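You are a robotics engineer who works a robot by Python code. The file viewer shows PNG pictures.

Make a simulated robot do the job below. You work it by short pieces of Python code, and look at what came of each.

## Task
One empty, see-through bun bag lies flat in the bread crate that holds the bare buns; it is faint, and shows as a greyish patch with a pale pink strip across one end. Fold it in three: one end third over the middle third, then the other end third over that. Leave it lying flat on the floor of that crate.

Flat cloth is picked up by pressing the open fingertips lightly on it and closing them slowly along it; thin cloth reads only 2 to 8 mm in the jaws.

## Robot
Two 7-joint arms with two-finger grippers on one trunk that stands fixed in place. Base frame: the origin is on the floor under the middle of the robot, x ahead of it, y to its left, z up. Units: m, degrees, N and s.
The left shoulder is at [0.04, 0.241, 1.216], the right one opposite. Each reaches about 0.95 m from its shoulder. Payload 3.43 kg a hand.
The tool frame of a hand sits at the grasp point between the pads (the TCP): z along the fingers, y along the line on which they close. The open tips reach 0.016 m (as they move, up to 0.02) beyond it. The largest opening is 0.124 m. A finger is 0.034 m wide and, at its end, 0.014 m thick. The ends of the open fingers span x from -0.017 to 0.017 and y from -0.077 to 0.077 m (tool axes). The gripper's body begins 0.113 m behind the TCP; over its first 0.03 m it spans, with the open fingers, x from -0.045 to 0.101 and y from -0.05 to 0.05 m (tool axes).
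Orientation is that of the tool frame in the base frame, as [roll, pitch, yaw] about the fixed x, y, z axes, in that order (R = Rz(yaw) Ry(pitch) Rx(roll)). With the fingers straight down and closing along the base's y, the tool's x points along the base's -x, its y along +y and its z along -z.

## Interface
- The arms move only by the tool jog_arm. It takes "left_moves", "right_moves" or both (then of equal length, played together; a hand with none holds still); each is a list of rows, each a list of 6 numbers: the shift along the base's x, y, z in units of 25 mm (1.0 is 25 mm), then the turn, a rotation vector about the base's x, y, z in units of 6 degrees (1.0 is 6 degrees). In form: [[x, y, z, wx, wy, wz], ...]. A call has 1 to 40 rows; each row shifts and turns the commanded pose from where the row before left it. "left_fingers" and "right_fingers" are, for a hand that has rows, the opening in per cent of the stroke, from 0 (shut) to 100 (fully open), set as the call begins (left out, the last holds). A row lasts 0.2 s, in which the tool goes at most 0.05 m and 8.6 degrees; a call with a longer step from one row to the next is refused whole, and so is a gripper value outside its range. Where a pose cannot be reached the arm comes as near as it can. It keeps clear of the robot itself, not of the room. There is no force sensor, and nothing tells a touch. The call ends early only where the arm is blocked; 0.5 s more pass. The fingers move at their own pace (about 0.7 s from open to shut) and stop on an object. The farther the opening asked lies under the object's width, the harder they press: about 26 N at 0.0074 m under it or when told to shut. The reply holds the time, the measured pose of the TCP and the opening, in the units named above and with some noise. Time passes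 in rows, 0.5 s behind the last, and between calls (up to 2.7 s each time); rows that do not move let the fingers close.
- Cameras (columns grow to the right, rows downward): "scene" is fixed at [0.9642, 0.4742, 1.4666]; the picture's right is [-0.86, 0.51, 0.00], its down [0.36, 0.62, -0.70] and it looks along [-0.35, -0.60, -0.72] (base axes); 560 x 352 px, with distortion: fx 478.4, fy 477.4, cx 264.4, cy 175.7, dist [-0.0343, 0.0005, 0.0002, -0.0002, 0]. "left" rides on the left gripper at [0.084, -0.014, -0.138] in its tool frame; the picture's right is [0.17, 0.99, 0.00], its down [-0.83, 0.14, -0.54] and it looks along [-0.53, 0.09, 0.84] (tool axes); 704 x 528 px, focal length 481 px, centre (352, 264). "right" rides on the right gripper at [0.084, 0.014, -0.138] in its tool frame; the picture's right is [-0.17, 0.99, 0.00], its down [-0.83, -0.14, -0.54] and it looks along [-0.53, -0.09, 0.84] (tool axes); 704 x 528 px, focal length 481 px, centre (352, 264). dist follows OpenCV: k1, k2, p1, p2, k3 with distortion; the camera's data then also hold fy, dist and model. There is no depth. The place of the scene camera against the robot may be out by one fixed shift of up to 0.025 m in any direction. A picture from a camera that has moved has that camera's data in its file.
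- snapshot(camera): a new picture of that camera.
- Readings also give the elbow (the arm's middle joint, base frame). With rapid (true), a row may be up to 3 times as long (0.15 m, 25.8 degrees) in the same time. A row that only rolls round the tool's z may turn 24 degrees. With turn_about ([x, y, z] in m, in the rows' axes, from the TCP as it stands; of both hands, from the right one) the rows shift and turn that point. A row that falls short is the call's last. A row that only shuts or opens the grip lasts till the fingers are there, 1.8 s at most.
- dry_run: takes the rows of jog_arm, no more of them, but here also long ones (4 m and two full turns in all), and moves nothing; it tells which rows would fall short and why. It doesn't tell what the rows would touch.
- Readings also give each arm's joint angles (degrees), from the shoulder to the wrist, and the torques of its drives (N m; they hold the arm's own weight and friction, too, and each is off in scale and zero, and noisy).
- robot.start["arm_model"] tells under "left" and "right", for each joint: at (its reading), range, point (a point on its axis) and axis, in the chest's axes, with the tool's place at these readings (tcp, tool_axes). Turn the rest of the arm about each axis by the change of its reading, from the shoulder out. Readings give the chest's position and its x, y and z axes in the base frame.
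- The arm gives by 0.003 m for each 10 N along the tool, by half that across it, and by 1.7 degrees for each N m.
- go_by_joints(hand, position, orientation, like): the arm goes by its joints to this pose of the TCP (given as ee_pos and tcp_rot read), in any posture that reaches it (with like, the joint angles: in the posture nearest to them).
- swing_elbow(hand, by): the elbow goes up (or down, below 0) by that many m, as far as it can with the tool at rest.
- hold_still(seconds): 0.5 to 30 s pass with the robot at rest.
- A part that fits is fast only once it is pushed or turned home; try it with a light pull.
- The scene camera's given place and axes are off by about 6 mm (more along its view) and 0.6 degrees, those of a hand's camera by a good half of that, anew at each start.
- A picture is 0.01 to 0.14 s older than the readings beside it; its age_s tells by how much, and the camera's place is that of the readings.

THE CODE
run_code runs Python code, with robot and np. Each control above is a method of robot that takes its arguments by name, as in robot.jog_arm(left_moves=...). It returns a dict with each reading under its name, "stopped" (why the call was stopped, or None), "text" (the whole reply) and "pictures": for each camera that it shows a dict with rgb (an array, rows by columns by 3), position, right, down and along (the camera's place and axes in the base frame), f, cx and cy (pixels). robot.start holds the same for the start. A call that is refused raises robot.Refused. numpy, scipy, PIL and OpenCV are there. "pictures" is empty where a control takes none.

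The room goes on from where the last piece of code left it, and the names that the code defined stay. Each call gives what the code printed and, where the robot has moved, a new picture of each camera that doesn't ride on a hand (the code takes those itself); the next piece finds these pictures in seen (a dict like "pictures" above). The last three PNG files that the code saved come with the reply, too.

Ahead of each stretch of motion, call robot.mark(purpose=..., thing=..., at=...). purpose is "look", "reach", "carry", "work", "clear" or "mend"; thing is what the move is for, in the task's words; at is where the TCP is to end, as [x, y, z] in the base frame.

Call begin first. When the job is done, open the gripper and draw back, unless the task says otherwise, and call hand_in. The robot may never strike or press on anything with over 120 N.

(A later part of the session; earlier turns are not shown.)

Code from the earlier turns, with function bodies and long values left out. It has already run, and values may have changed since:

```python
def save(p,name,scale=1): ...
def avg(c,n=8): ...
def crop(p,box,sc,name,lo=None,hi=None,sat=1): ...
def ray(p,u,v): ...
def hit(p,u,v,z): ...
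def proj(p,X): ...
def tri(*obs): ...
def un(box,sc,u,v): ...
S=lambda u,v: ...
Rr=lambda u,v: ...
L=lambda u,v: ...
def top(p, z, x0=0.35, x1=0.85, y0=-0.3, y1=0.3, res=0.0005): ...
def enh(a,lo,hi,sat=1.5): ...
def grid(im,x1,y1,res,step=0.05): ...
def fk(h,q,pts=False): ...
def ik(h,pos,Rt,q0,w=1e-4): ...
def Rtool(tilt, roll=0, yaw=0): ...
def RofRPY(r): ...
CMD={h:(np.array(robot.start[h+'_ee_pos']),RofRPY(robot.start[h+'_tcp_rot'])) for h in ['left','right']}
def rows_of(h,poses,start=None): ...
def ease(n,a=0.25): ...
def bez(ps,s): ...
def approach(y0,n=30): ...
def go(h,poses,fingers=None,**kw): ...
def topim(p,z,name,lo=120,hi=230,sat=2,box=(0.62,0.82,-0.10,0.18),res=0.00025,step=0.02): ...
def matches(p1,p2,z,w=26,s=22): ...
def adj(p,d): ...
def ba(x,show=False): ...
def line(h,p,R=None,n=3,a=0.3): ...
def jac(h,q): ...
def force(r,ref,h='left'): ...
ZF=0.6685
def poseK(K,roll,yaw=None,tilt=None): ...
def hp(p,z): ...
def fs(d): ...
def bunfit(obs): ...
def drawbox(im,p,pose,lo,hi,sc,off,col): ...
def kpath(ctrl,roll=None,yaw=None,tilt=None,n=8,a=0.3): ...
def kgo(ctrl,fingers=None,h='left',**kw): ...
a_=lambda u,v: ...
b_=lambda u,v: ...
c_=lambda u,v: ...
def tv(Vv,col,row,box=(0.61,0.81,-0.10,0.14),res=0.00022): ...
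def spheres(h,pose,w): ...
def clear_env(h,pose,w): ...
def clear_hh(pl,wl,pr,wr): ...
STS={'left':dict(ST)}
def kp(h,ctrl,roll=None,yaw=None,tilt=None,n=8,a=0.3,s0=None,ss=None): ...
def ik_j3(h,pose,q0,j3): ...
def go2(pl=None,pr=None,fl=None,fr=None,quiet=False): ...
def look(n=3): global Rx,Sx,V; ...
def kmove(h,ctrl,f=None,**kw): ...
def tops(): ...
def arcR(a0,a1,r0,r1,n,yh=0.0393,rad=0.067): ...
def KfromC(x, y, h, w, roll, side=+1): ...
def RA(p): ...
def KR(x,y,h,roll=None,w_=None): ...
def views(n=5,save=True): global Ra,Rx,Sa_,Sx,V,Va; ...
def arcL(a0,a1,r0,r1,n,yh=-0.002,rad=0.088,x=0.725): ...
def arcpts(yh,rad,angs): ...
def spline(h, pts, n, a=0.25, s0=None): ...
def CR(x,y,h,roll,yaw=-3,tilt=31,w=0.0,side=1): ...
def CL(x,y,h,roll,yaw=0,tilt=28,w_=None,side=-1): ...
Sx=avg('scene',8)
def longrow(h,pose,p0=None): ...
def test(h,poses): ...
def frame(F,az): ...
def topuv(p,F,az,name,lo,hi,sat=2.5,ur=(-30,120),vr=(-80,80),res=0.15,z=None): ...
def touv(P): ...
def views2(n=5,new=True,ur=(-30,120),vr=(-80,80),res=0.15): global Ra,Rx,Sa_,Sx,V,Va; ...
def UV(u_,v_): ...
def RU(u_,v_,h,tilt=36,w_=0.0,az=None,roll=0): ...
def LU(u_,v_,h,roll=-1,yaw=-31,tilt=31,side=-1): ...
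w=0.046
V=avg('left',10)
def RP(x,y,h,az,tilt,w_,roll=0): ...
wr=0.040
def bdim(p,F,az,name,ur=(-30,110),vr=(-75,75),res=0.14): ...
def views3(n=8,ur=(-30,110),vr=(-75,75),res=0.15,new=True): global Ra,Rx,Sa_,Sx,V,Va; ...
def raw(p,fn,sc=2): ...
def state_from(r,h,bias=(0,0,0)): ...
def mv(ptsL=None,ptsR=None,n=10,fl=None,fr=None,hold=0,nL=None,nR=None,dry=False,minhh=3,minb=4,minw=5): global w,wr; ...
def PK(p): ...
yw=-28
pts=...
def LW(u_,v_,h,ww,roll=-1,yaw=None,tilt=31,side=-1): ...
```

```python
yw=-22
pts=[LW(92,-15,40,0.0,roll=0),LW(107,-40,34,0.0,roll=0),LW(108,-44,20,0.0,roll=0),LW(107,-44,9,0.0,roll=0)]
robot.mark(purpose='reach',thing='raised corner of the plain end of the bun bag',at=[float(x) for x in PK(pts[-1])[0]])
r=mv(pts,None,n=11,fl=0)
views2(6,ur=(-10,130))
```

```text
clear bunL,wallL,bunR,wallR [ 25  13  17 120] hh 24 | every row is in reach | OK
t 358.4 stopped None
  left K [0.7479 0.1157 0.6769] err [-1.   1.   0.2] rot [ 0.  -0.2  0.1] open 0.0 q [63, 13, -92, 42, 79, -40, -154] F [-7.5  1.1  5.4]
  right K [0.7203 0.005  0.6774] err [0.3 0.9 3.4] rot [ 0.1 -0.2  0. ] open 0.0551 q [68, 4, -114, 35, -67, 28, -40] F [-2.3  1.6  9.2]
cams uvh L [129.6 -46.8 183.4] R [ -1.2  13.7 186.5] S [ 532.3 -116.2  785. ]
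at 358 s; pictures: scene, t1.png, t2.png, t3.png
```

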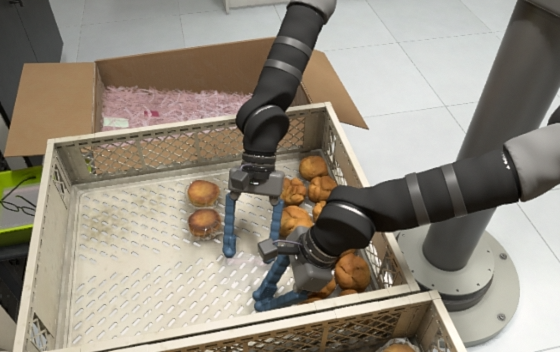

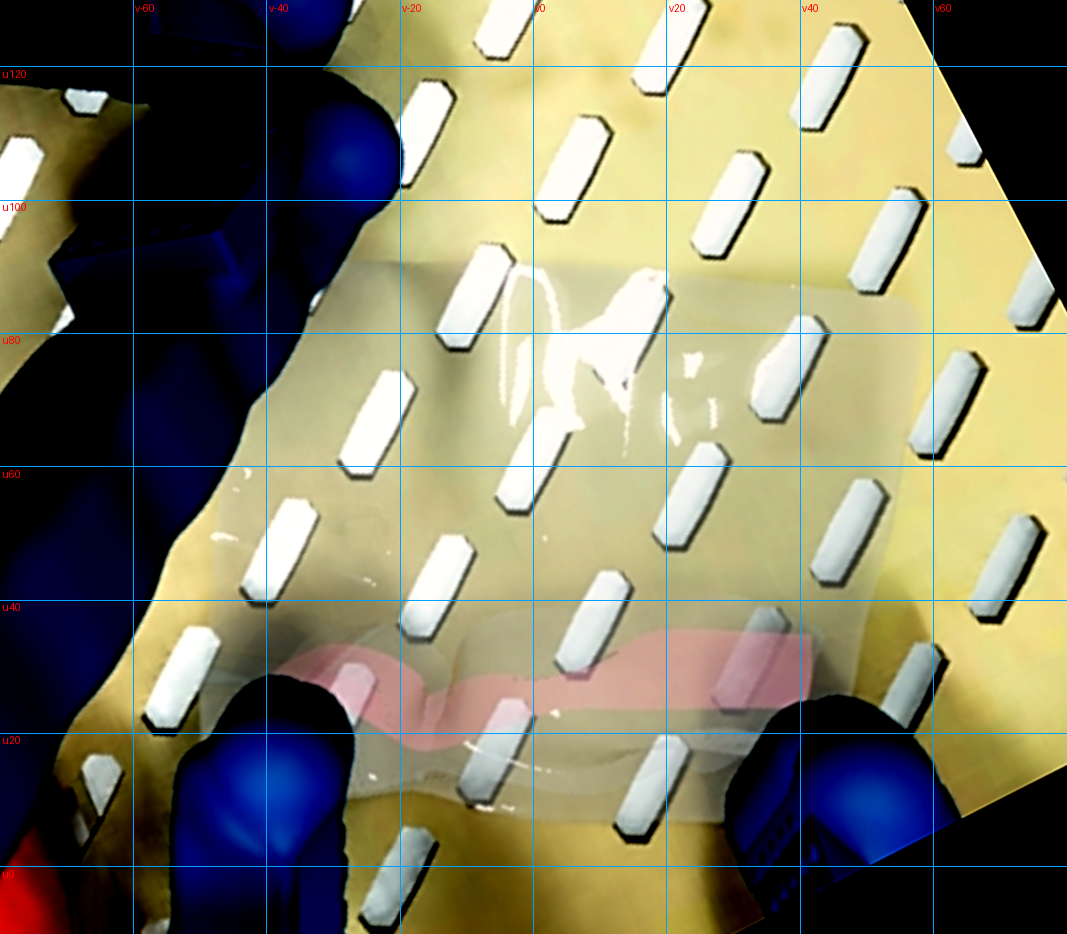

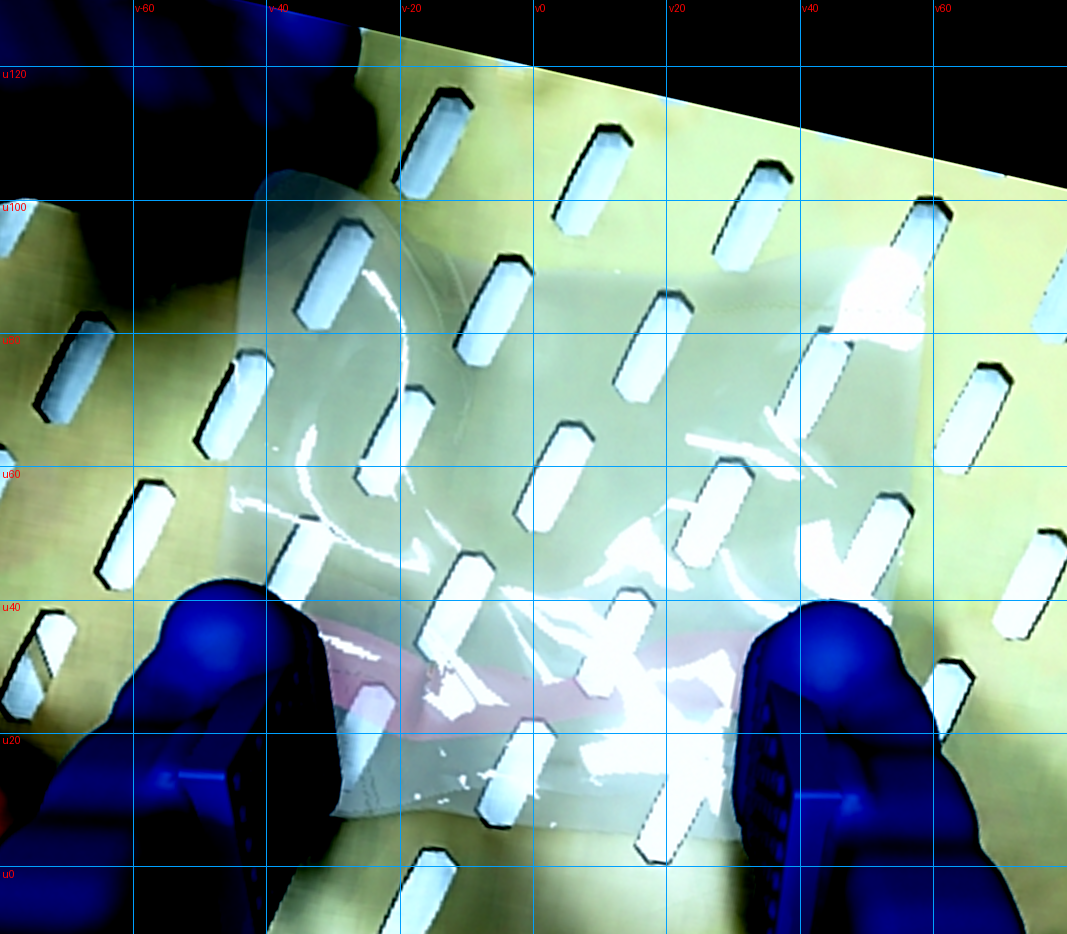

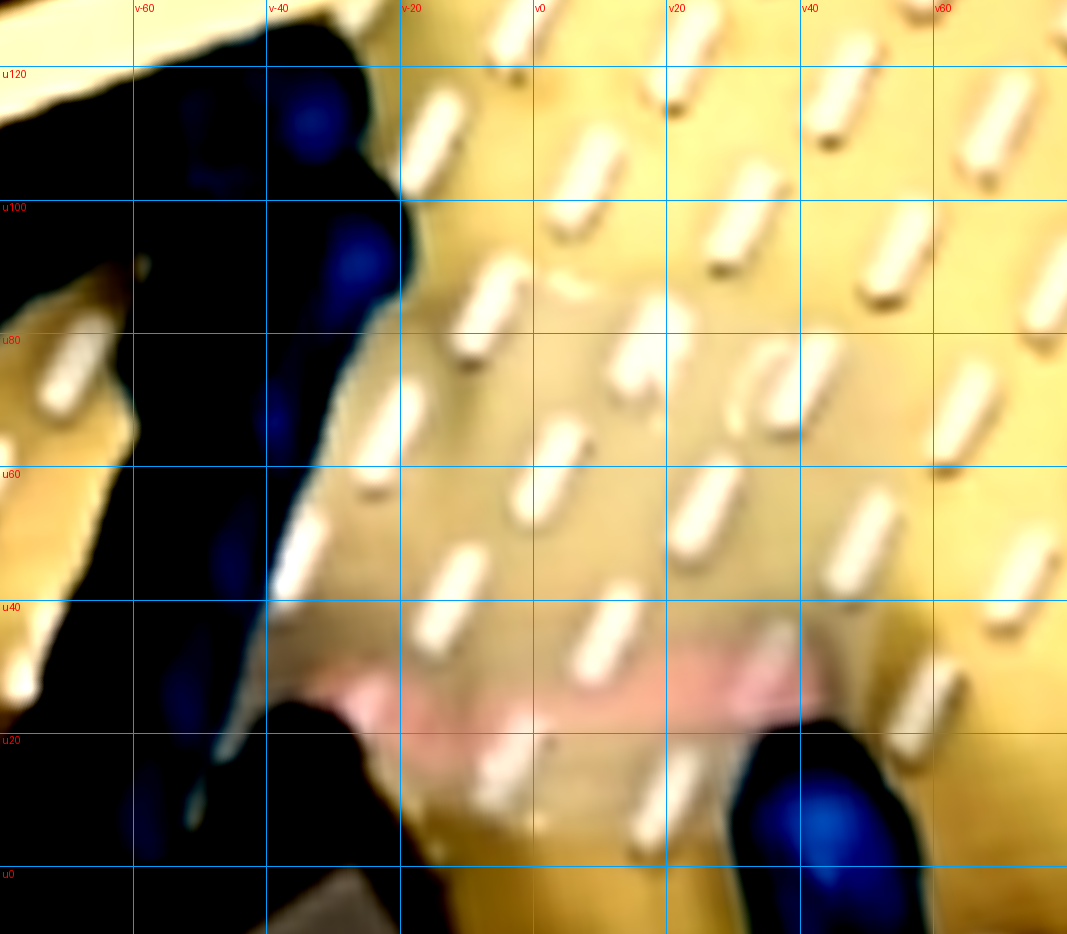

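```python
pts=[LW(103.5,-44,9.5,0.0,roll=0),LW(101,-44,13,0.0,roll=0),LW(97.5,-44,22,0.0,roll=0),LW(91,-43,32,0.0,roll=0)]
robot.mark(purpose='work',thing='plain end third of the bun bag: lift it',at=[float(x) for x in PK(pts[-1])[0]])
r=mv(pts,None,n=9)
views2(6,ur=(-10,130))
```

```text
clear bunL,wallL,bunR,wallR [ 26  15  17 120] hh 48 | every row is in reach | OK
t 360.4 stopped None
  left K [0.7402 0.1028 0.6999] err [0.6 1.1 0.2] rot [ 0.1 -0.2  0. ] open 0.0 q [65, 16, -93, 50, 75, -44, -145] F [-2.5 -0.   0.8]
  right K [0.7203 0.005  0.6774] err [0.3 0.9 3.4] rot [ 0.2 -0.1  0.3] open 0.0551 q [68, 4, -114, 35, -67, 28, -40] F [-2.1  1.6  9.1]
cams uvh L [113.4 -44.4 206.6] R [ -1.2  13.7 186.5] S [ 532.3 -116.2  785. ]
at 361 s; pictures: scene, t1.png, t2.png, t3.png
```

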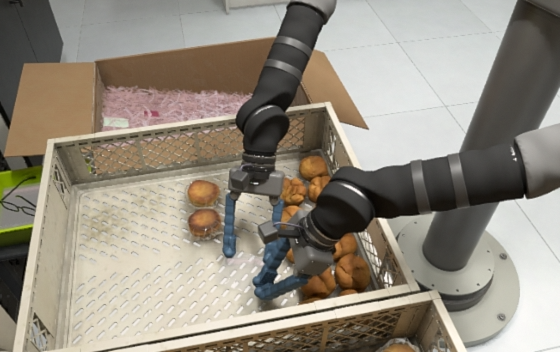

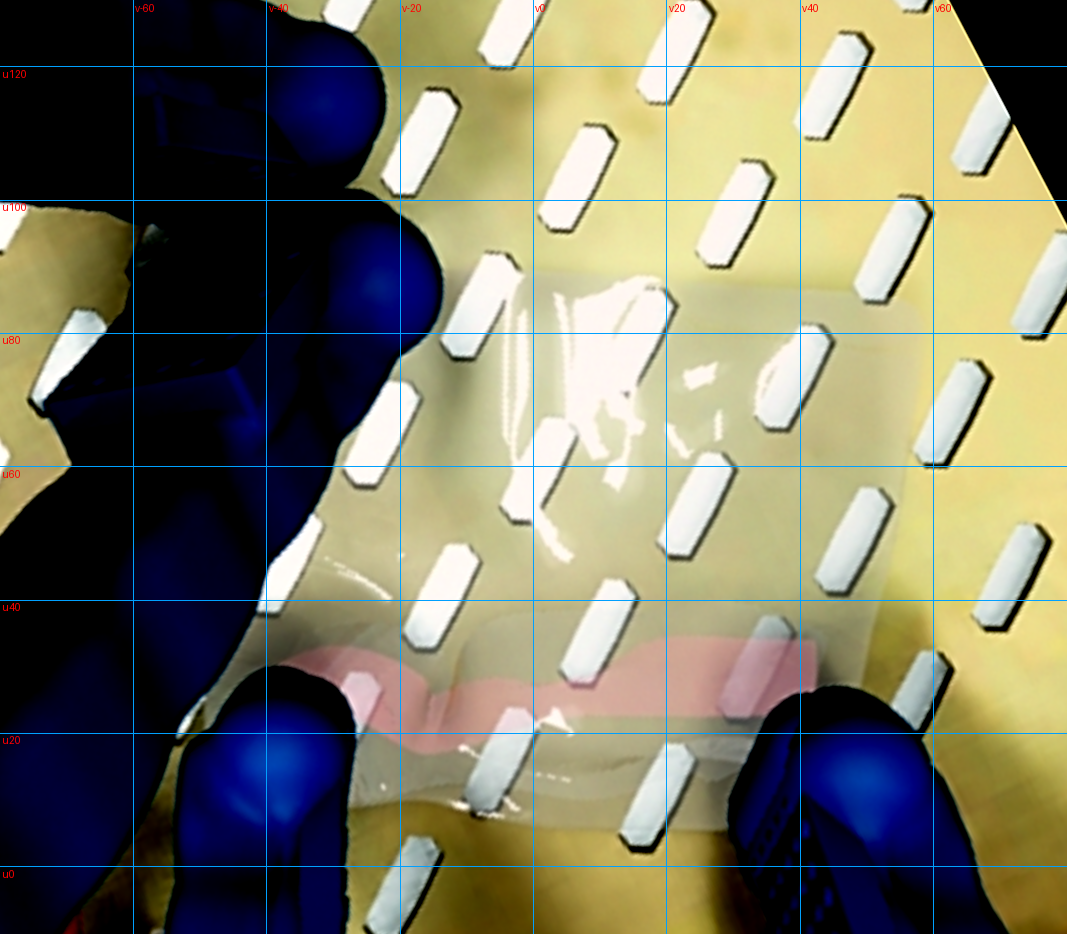

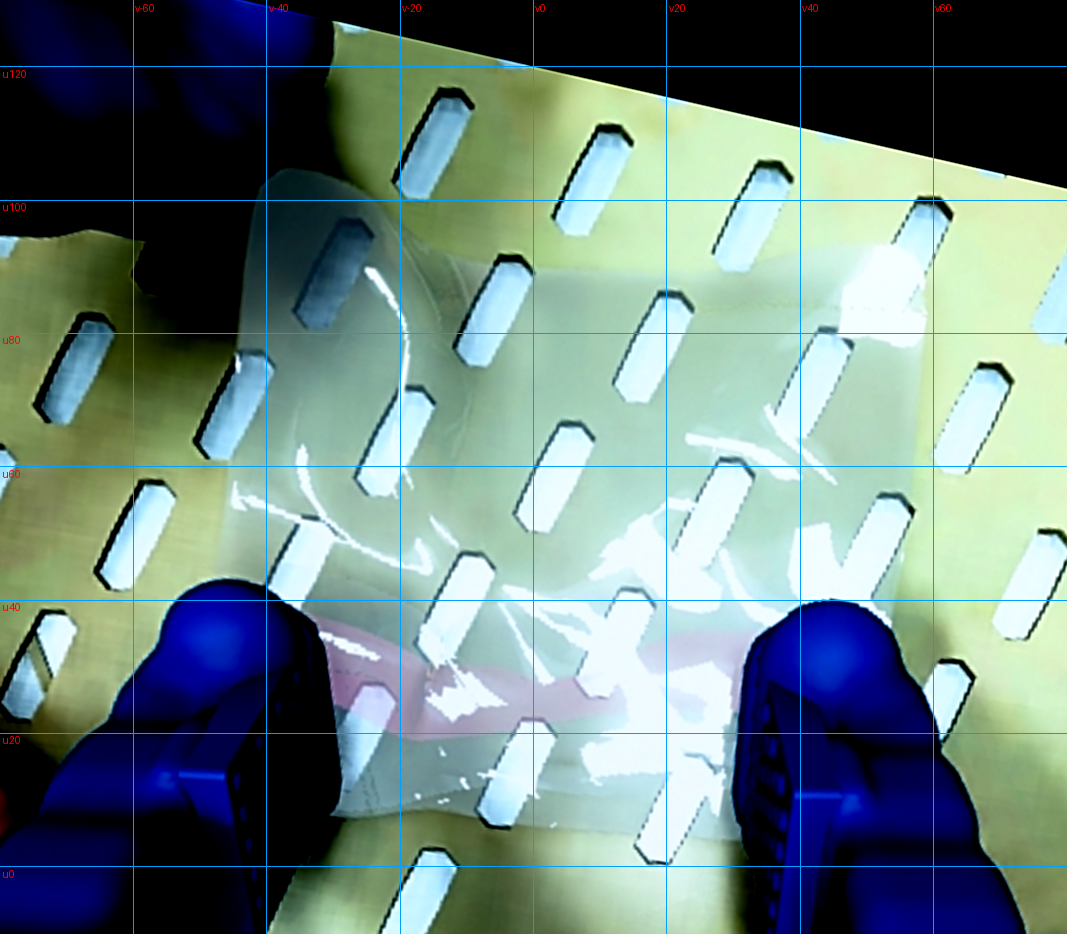

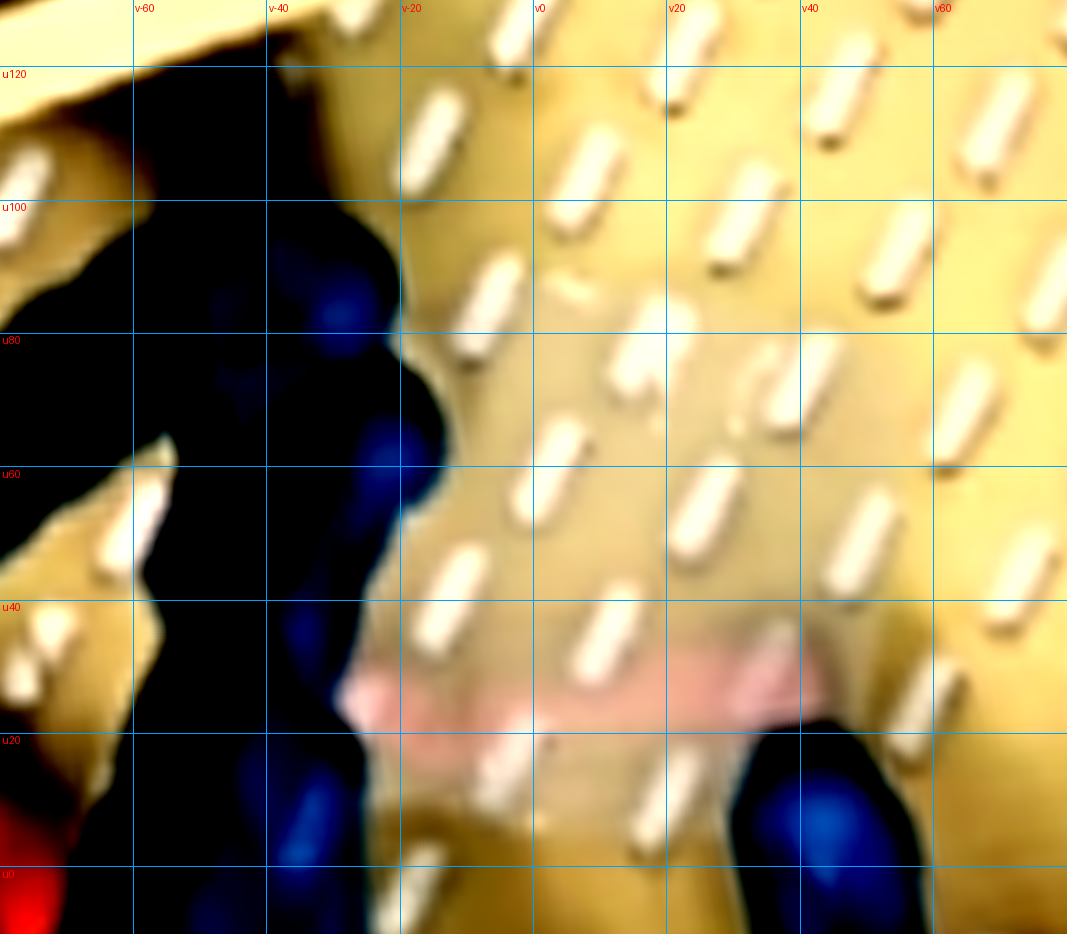

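```python
def LC(u_,v_,h,ww=0.0,roll=0,yaw=-22,tilt=31):
    c=UV(u_,v_); ext=0.002*min(1,ww/0.04)-0.0008*(1-min(1,ww/0.04))
    return (c[0],c[1],ZF+h/1000+ext,roll,yaw,tilt)
print(touv(STS['left']['K']))
pts=[LC(94,-37,39,0.02,0,-16),LC(87,-32,33,0.046,0,-9),LC(86,-31,16,0.046,0,-8)]
robot.mark(purpose='mend',thing='raised corner of the plain end of the bun bag: grip it',at=[float(x) for x in PK(pts[-1])[0]])
r=mv(pts,None,n=9,fl=37)
views2(6,ur=(-10,130))
```

```text
[ 98.2 -45.2  31.2]
clear bunL,wallL,bunR,wallR [ 37  30  17 120] hh 18 | every row is in reach | OK
t 362.8 stopped None
  left K [0.7416 0.0844 0.6882] err [-1.3  1.1  1.7] rot [-0.1 -0.2 -0.2] open 0.0455 q [64, 9, -94, 45, 65, -49, -121] F [-5.7  1.   4.3]
  right K [0.7203 0.005  0.6774] err [0.3 0.9 3.4] rot [ 0.1 -0.1  0.1] open 0.0551 q [68, 4, -114, 35, -67, 28, -40] F [-1.5  2.1  8.4]
cams uvh L [102.1 -33.4 195.2] R [ -1.1  13.6 186.5] S [ 532.3 -116.2  785. ]
at 363 s; pictures: scene, t1.png, t2.png, t3.png
```

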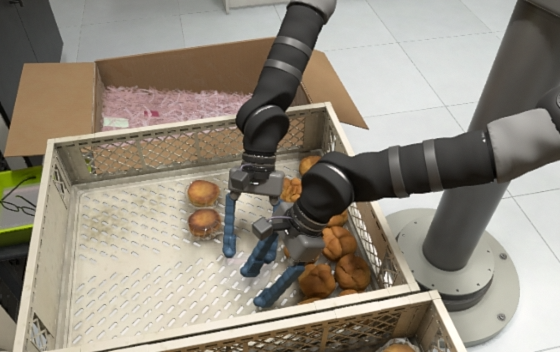

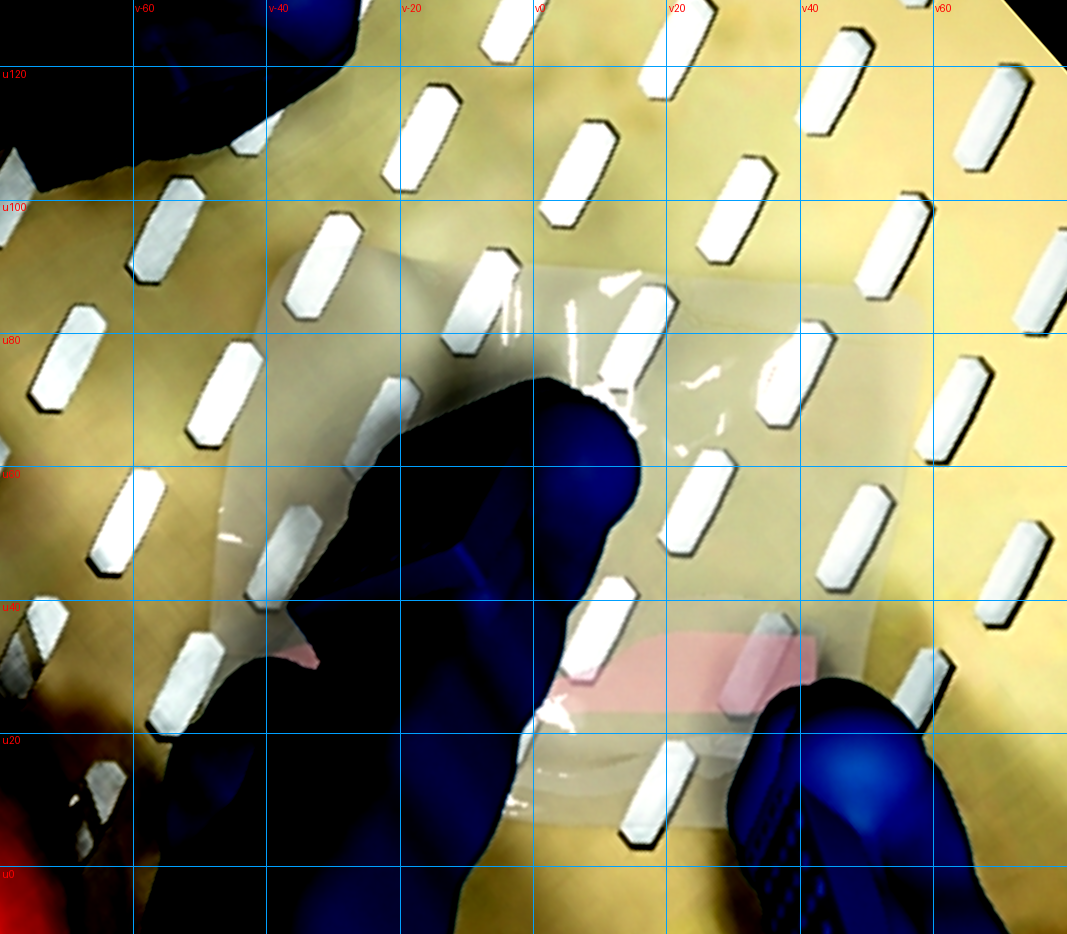

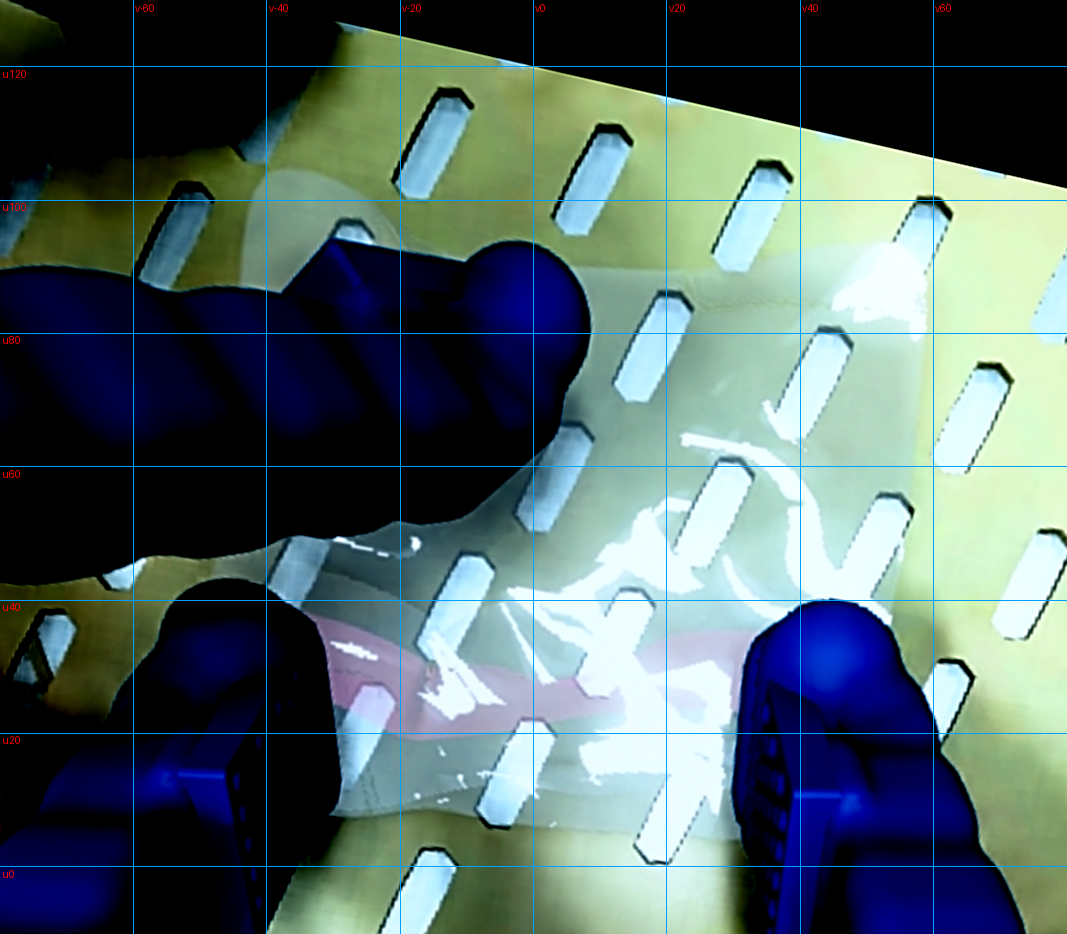

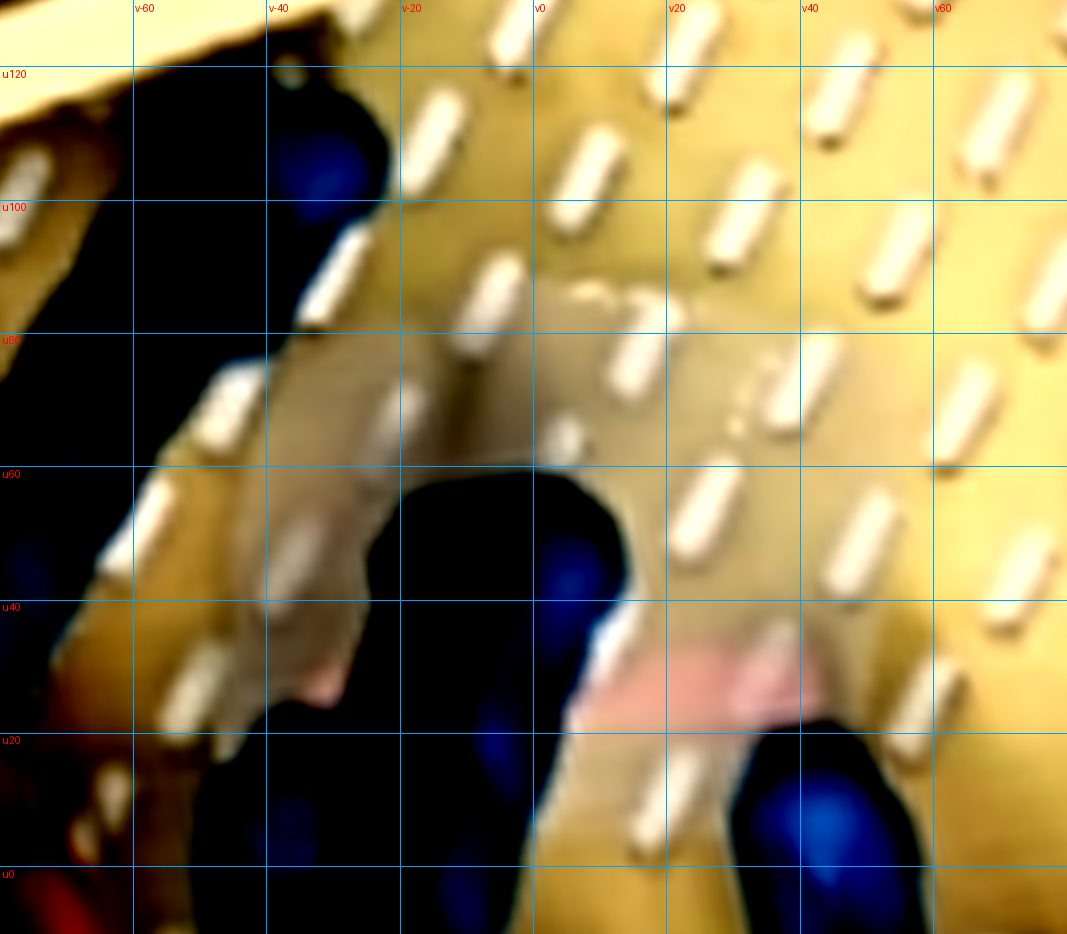

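```python
pts=[LC(83,-29,14,0.0,0,-8)]
robot.mark(purpose='work',thing='raised corner of the plain end of the bun bag: pinch it',at=[float(x) for x in PK(pts[-1])[0]])
r=mv(pts,None,n=4,fl=0,hold=2)
views2(6,ur=(-10,130))
```

```text
clear bunL,wallL,bunR,wallR [ 37  54  17 120] hh 18 | every row is in reach | OK
t 364.0 stopped None
  left K [0.7424 0.081  0.6835] err [-0.2  1.3  1.8] rot [-0.1 -0.2 -0.2] open 0.0013 q [63, 9, -94, 44, 65, -48, -122] F [-3.3  0.1  2.8]
  right K [0.7203 0.0051 0.6774] err [0.3 1.  3.4] rot [ 0.2 -0.1  0.2] open 0.0551 q [68, 4, -114, 35, -67, 28, -40] F [-1.9  2.4  9. ]
cams uvh L [100.  -32.8 189.7] R [ -1.1  13.6 186.5] S [ 532.3 -116.2  785. ]
at 364 s; pictures: scene, t1.png, t2.png, t3.png
```

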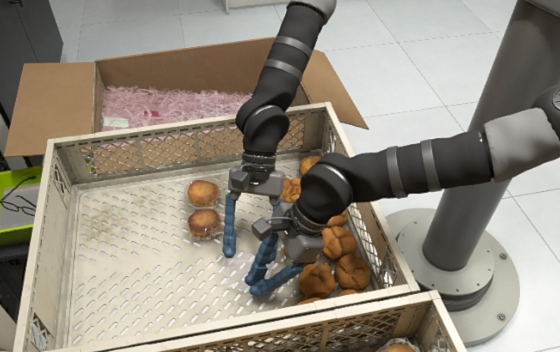

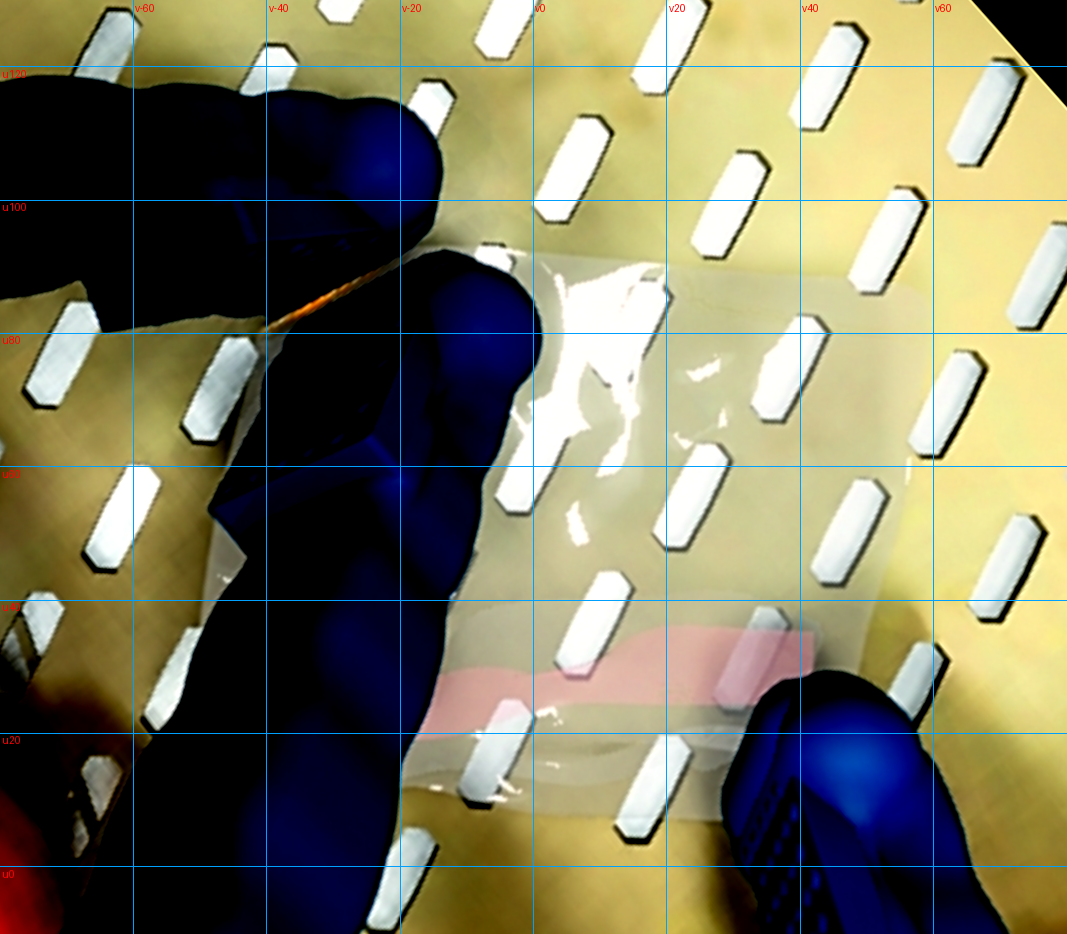

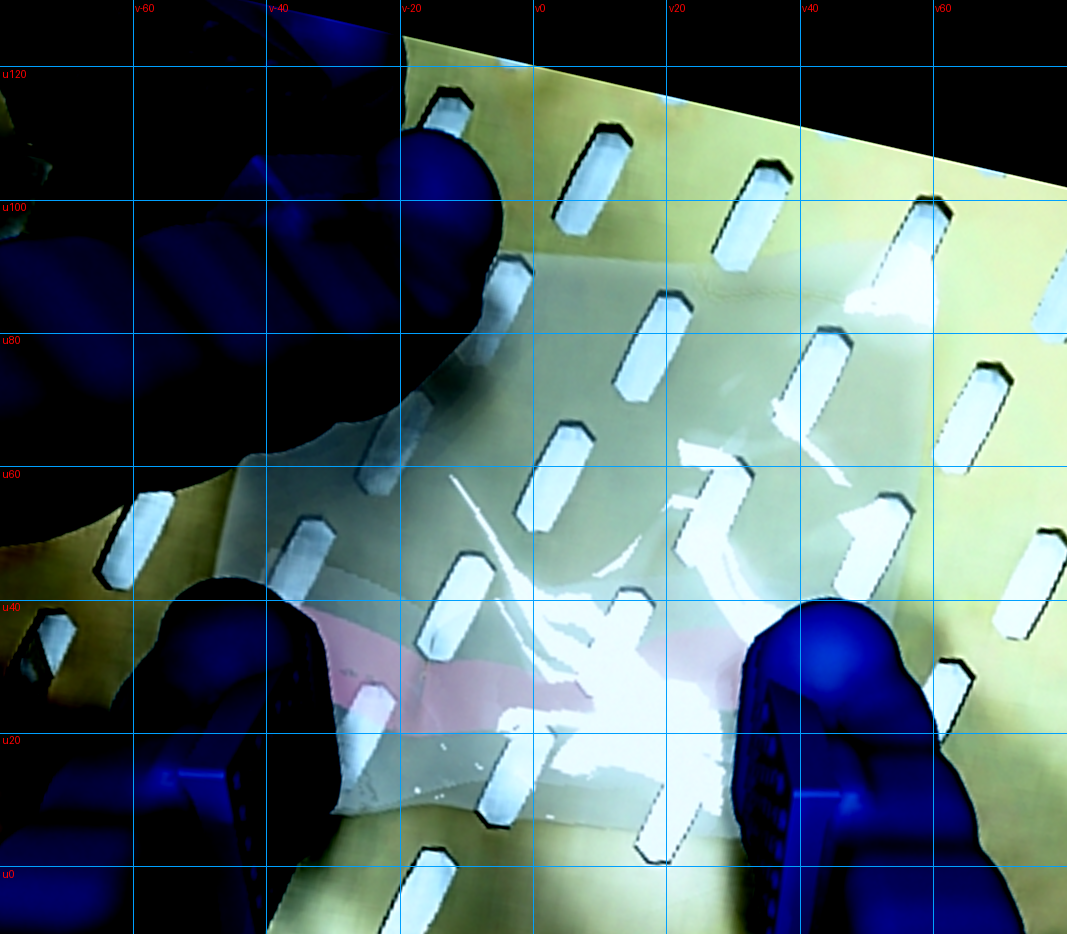

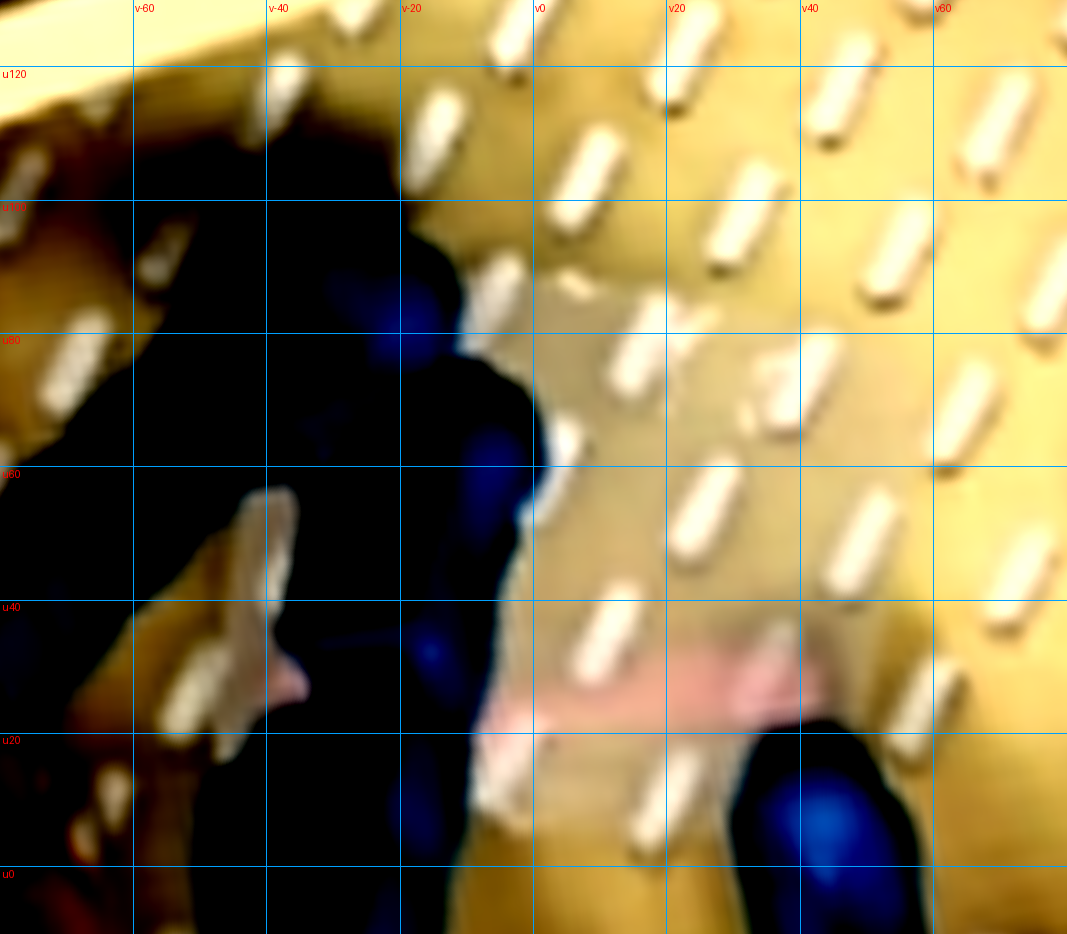

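```python
pts=[LC(79,-29,26,0,0,-13),LC(70,-29,37,0,0,-19),LC(60,-29,43,0,0,-24)]
robot.mark(purpose='work',thing='plain end third of the bun bag: lift it',at=[float(x) for x in PK(pts[-1])[0]])
r=mv(pts,None,n=9)
views2(6,ur=(-10,130))
```

```text
clear bunL,wallL,bunR,wallR [ 50  61  17 120] hh 21 | every row is in reach | OK
t 366.2 stopped None
  left K [0.7294 0.0631 0.7116] err [1.3 1.3 0.9] rot [ 0.1 -0.4  0.4] open 0.0013 q [66, 14, -95, 54, 72, -46, -138] F [-2.   0.6 -0.1]
  right K [0.7203 0.0046 0.6774] err [0.3 0.5 3.4] rot [ 0.2 -0.1  0.2] open 0.0551 q [68, 4, -114, 35, -67, 28, -40] F [-1.4  1.8  8.2]
cams uvh L [ 74.8 -27.4 217.9] R [ -1.3  14.  186.5] S [ 532.3 -116.2  785. ]
at 374 s; pictures: scene, t1.png, t2.png, t3.png
```

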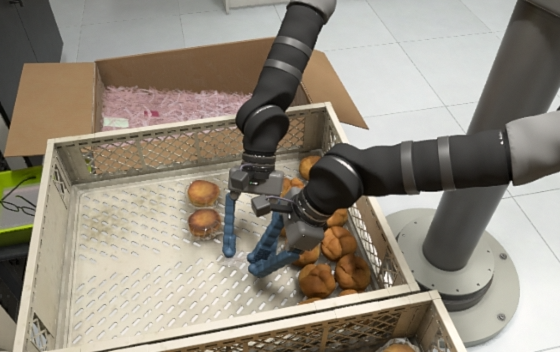

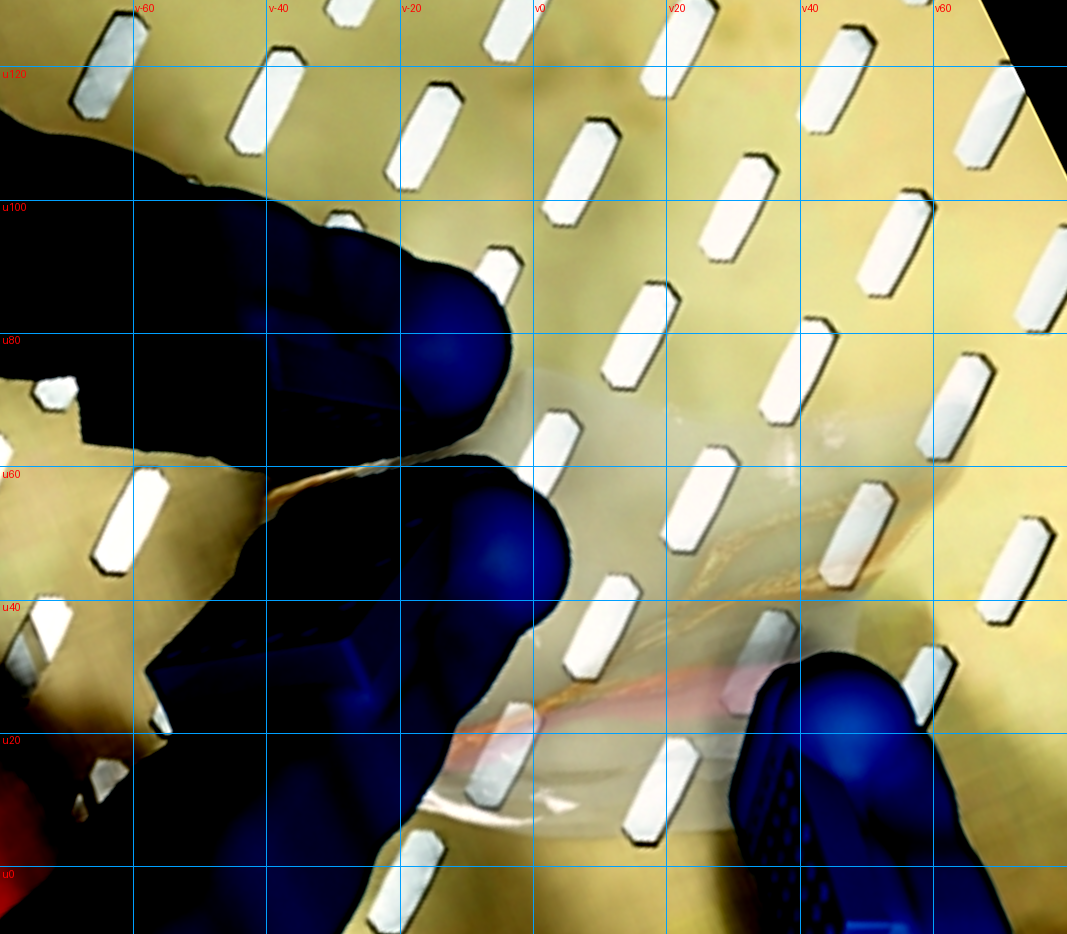

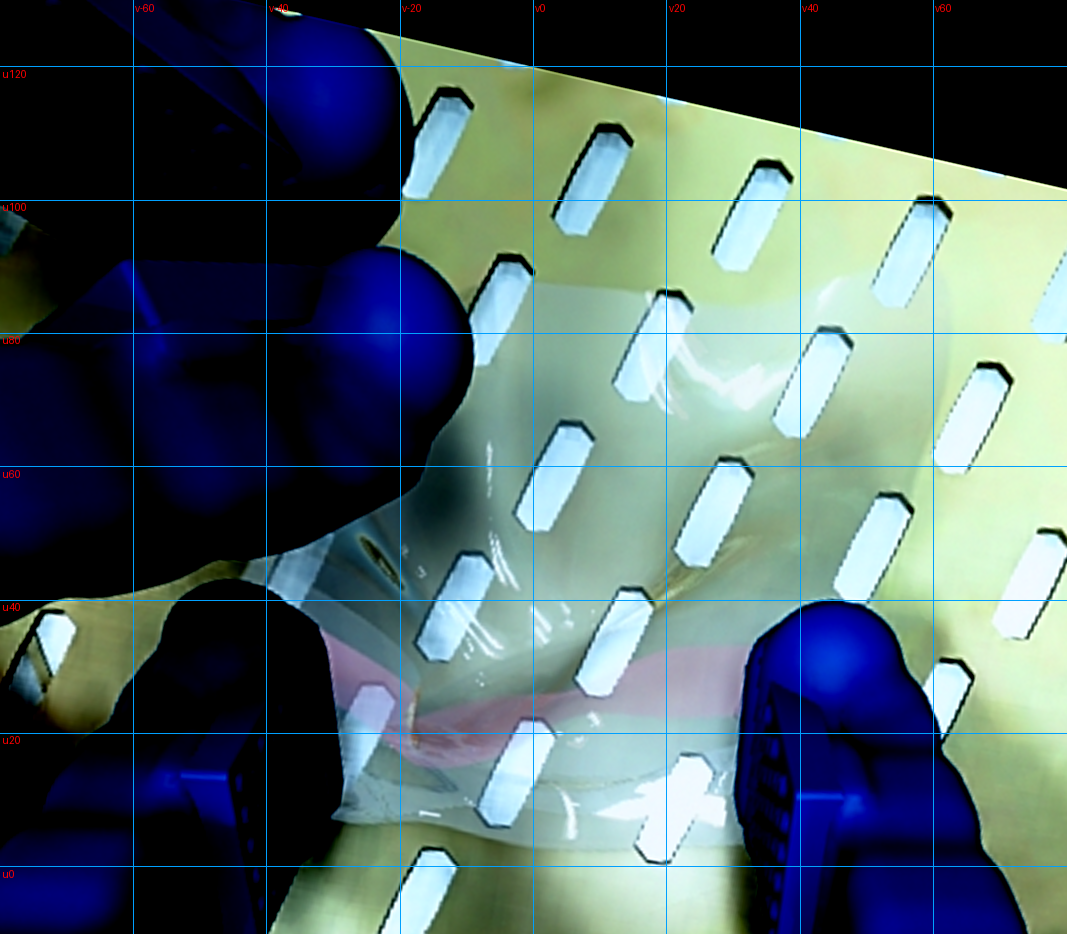

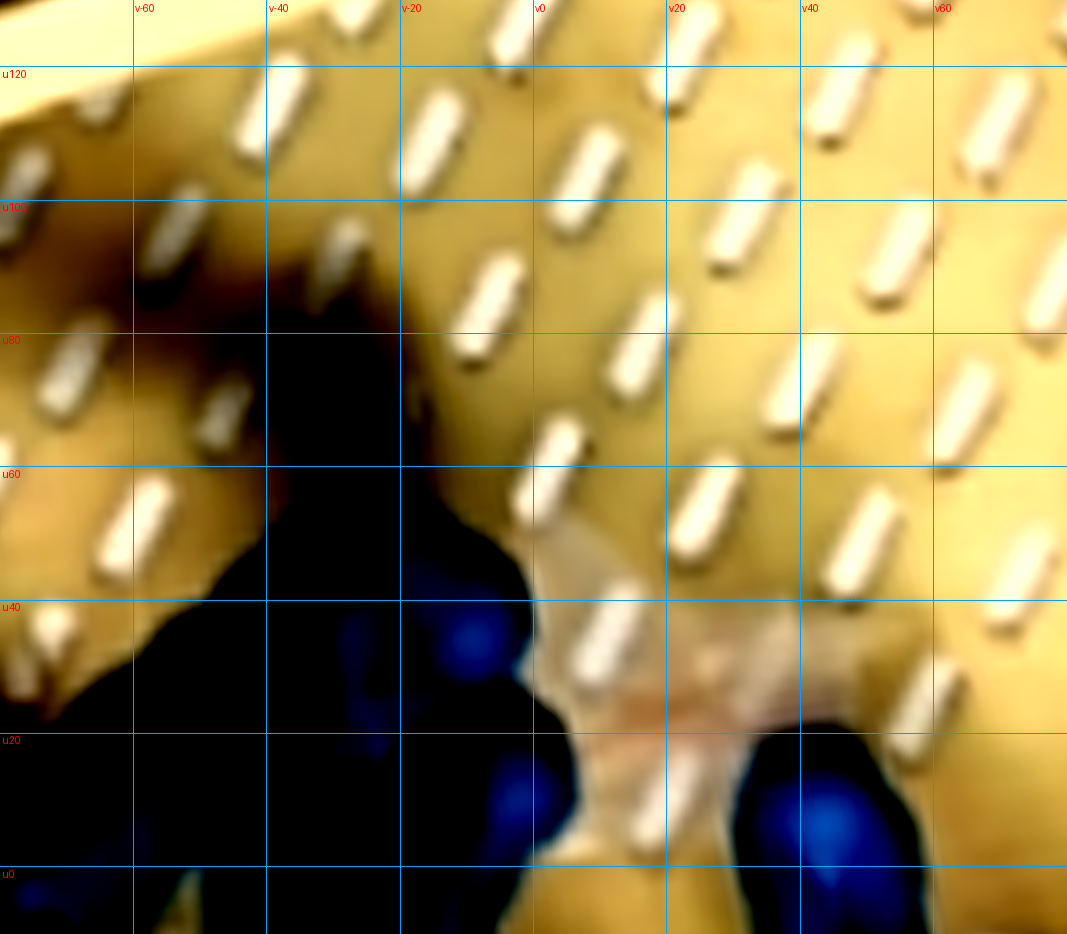

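```python
pts=[LC(53,-29,45,0,5,-30),LC(45,-29,46,0,8,-36)]
robot.mark(purpose='work',thing='plain end third of the bun bag: raise it upright',at=[float(x) for x in PK(pts[-1])[0]])
r=mv(pts,None,n=7)
views2(6,ur=(-10,110))
```

```text
clear bunL,wallL,bunR,wallR [ 46  50  17 120] hh 13 | every row is in reach | OK
t 377.0 stopped None
  left K [0.7183 0.0517 0.714 ] err [-0.4  1.5  0.3] rot [ 0.1 -0.1  0.2] open 0.0013 q [60, 14, -79, 48, 90, -50, -172] F [-1.5  0.6 -0.6]
  right K [0.7207 0.0043 0.6775] err [0.7 0.2 3.5] rot [ 0.2 -0.1  0.2] open 0.0551 q [68, 4, -114, 35, -67, 28, -40] F [-2.3  1.3  9.4]
cams uvh L [ 83.1 -26.1 217.3] R [ -1.3  14.  186.5] S [ 532.3 -116.2  785. ]
at 385 s; pictures: scene, t1.png, t2.png, t3.png
```

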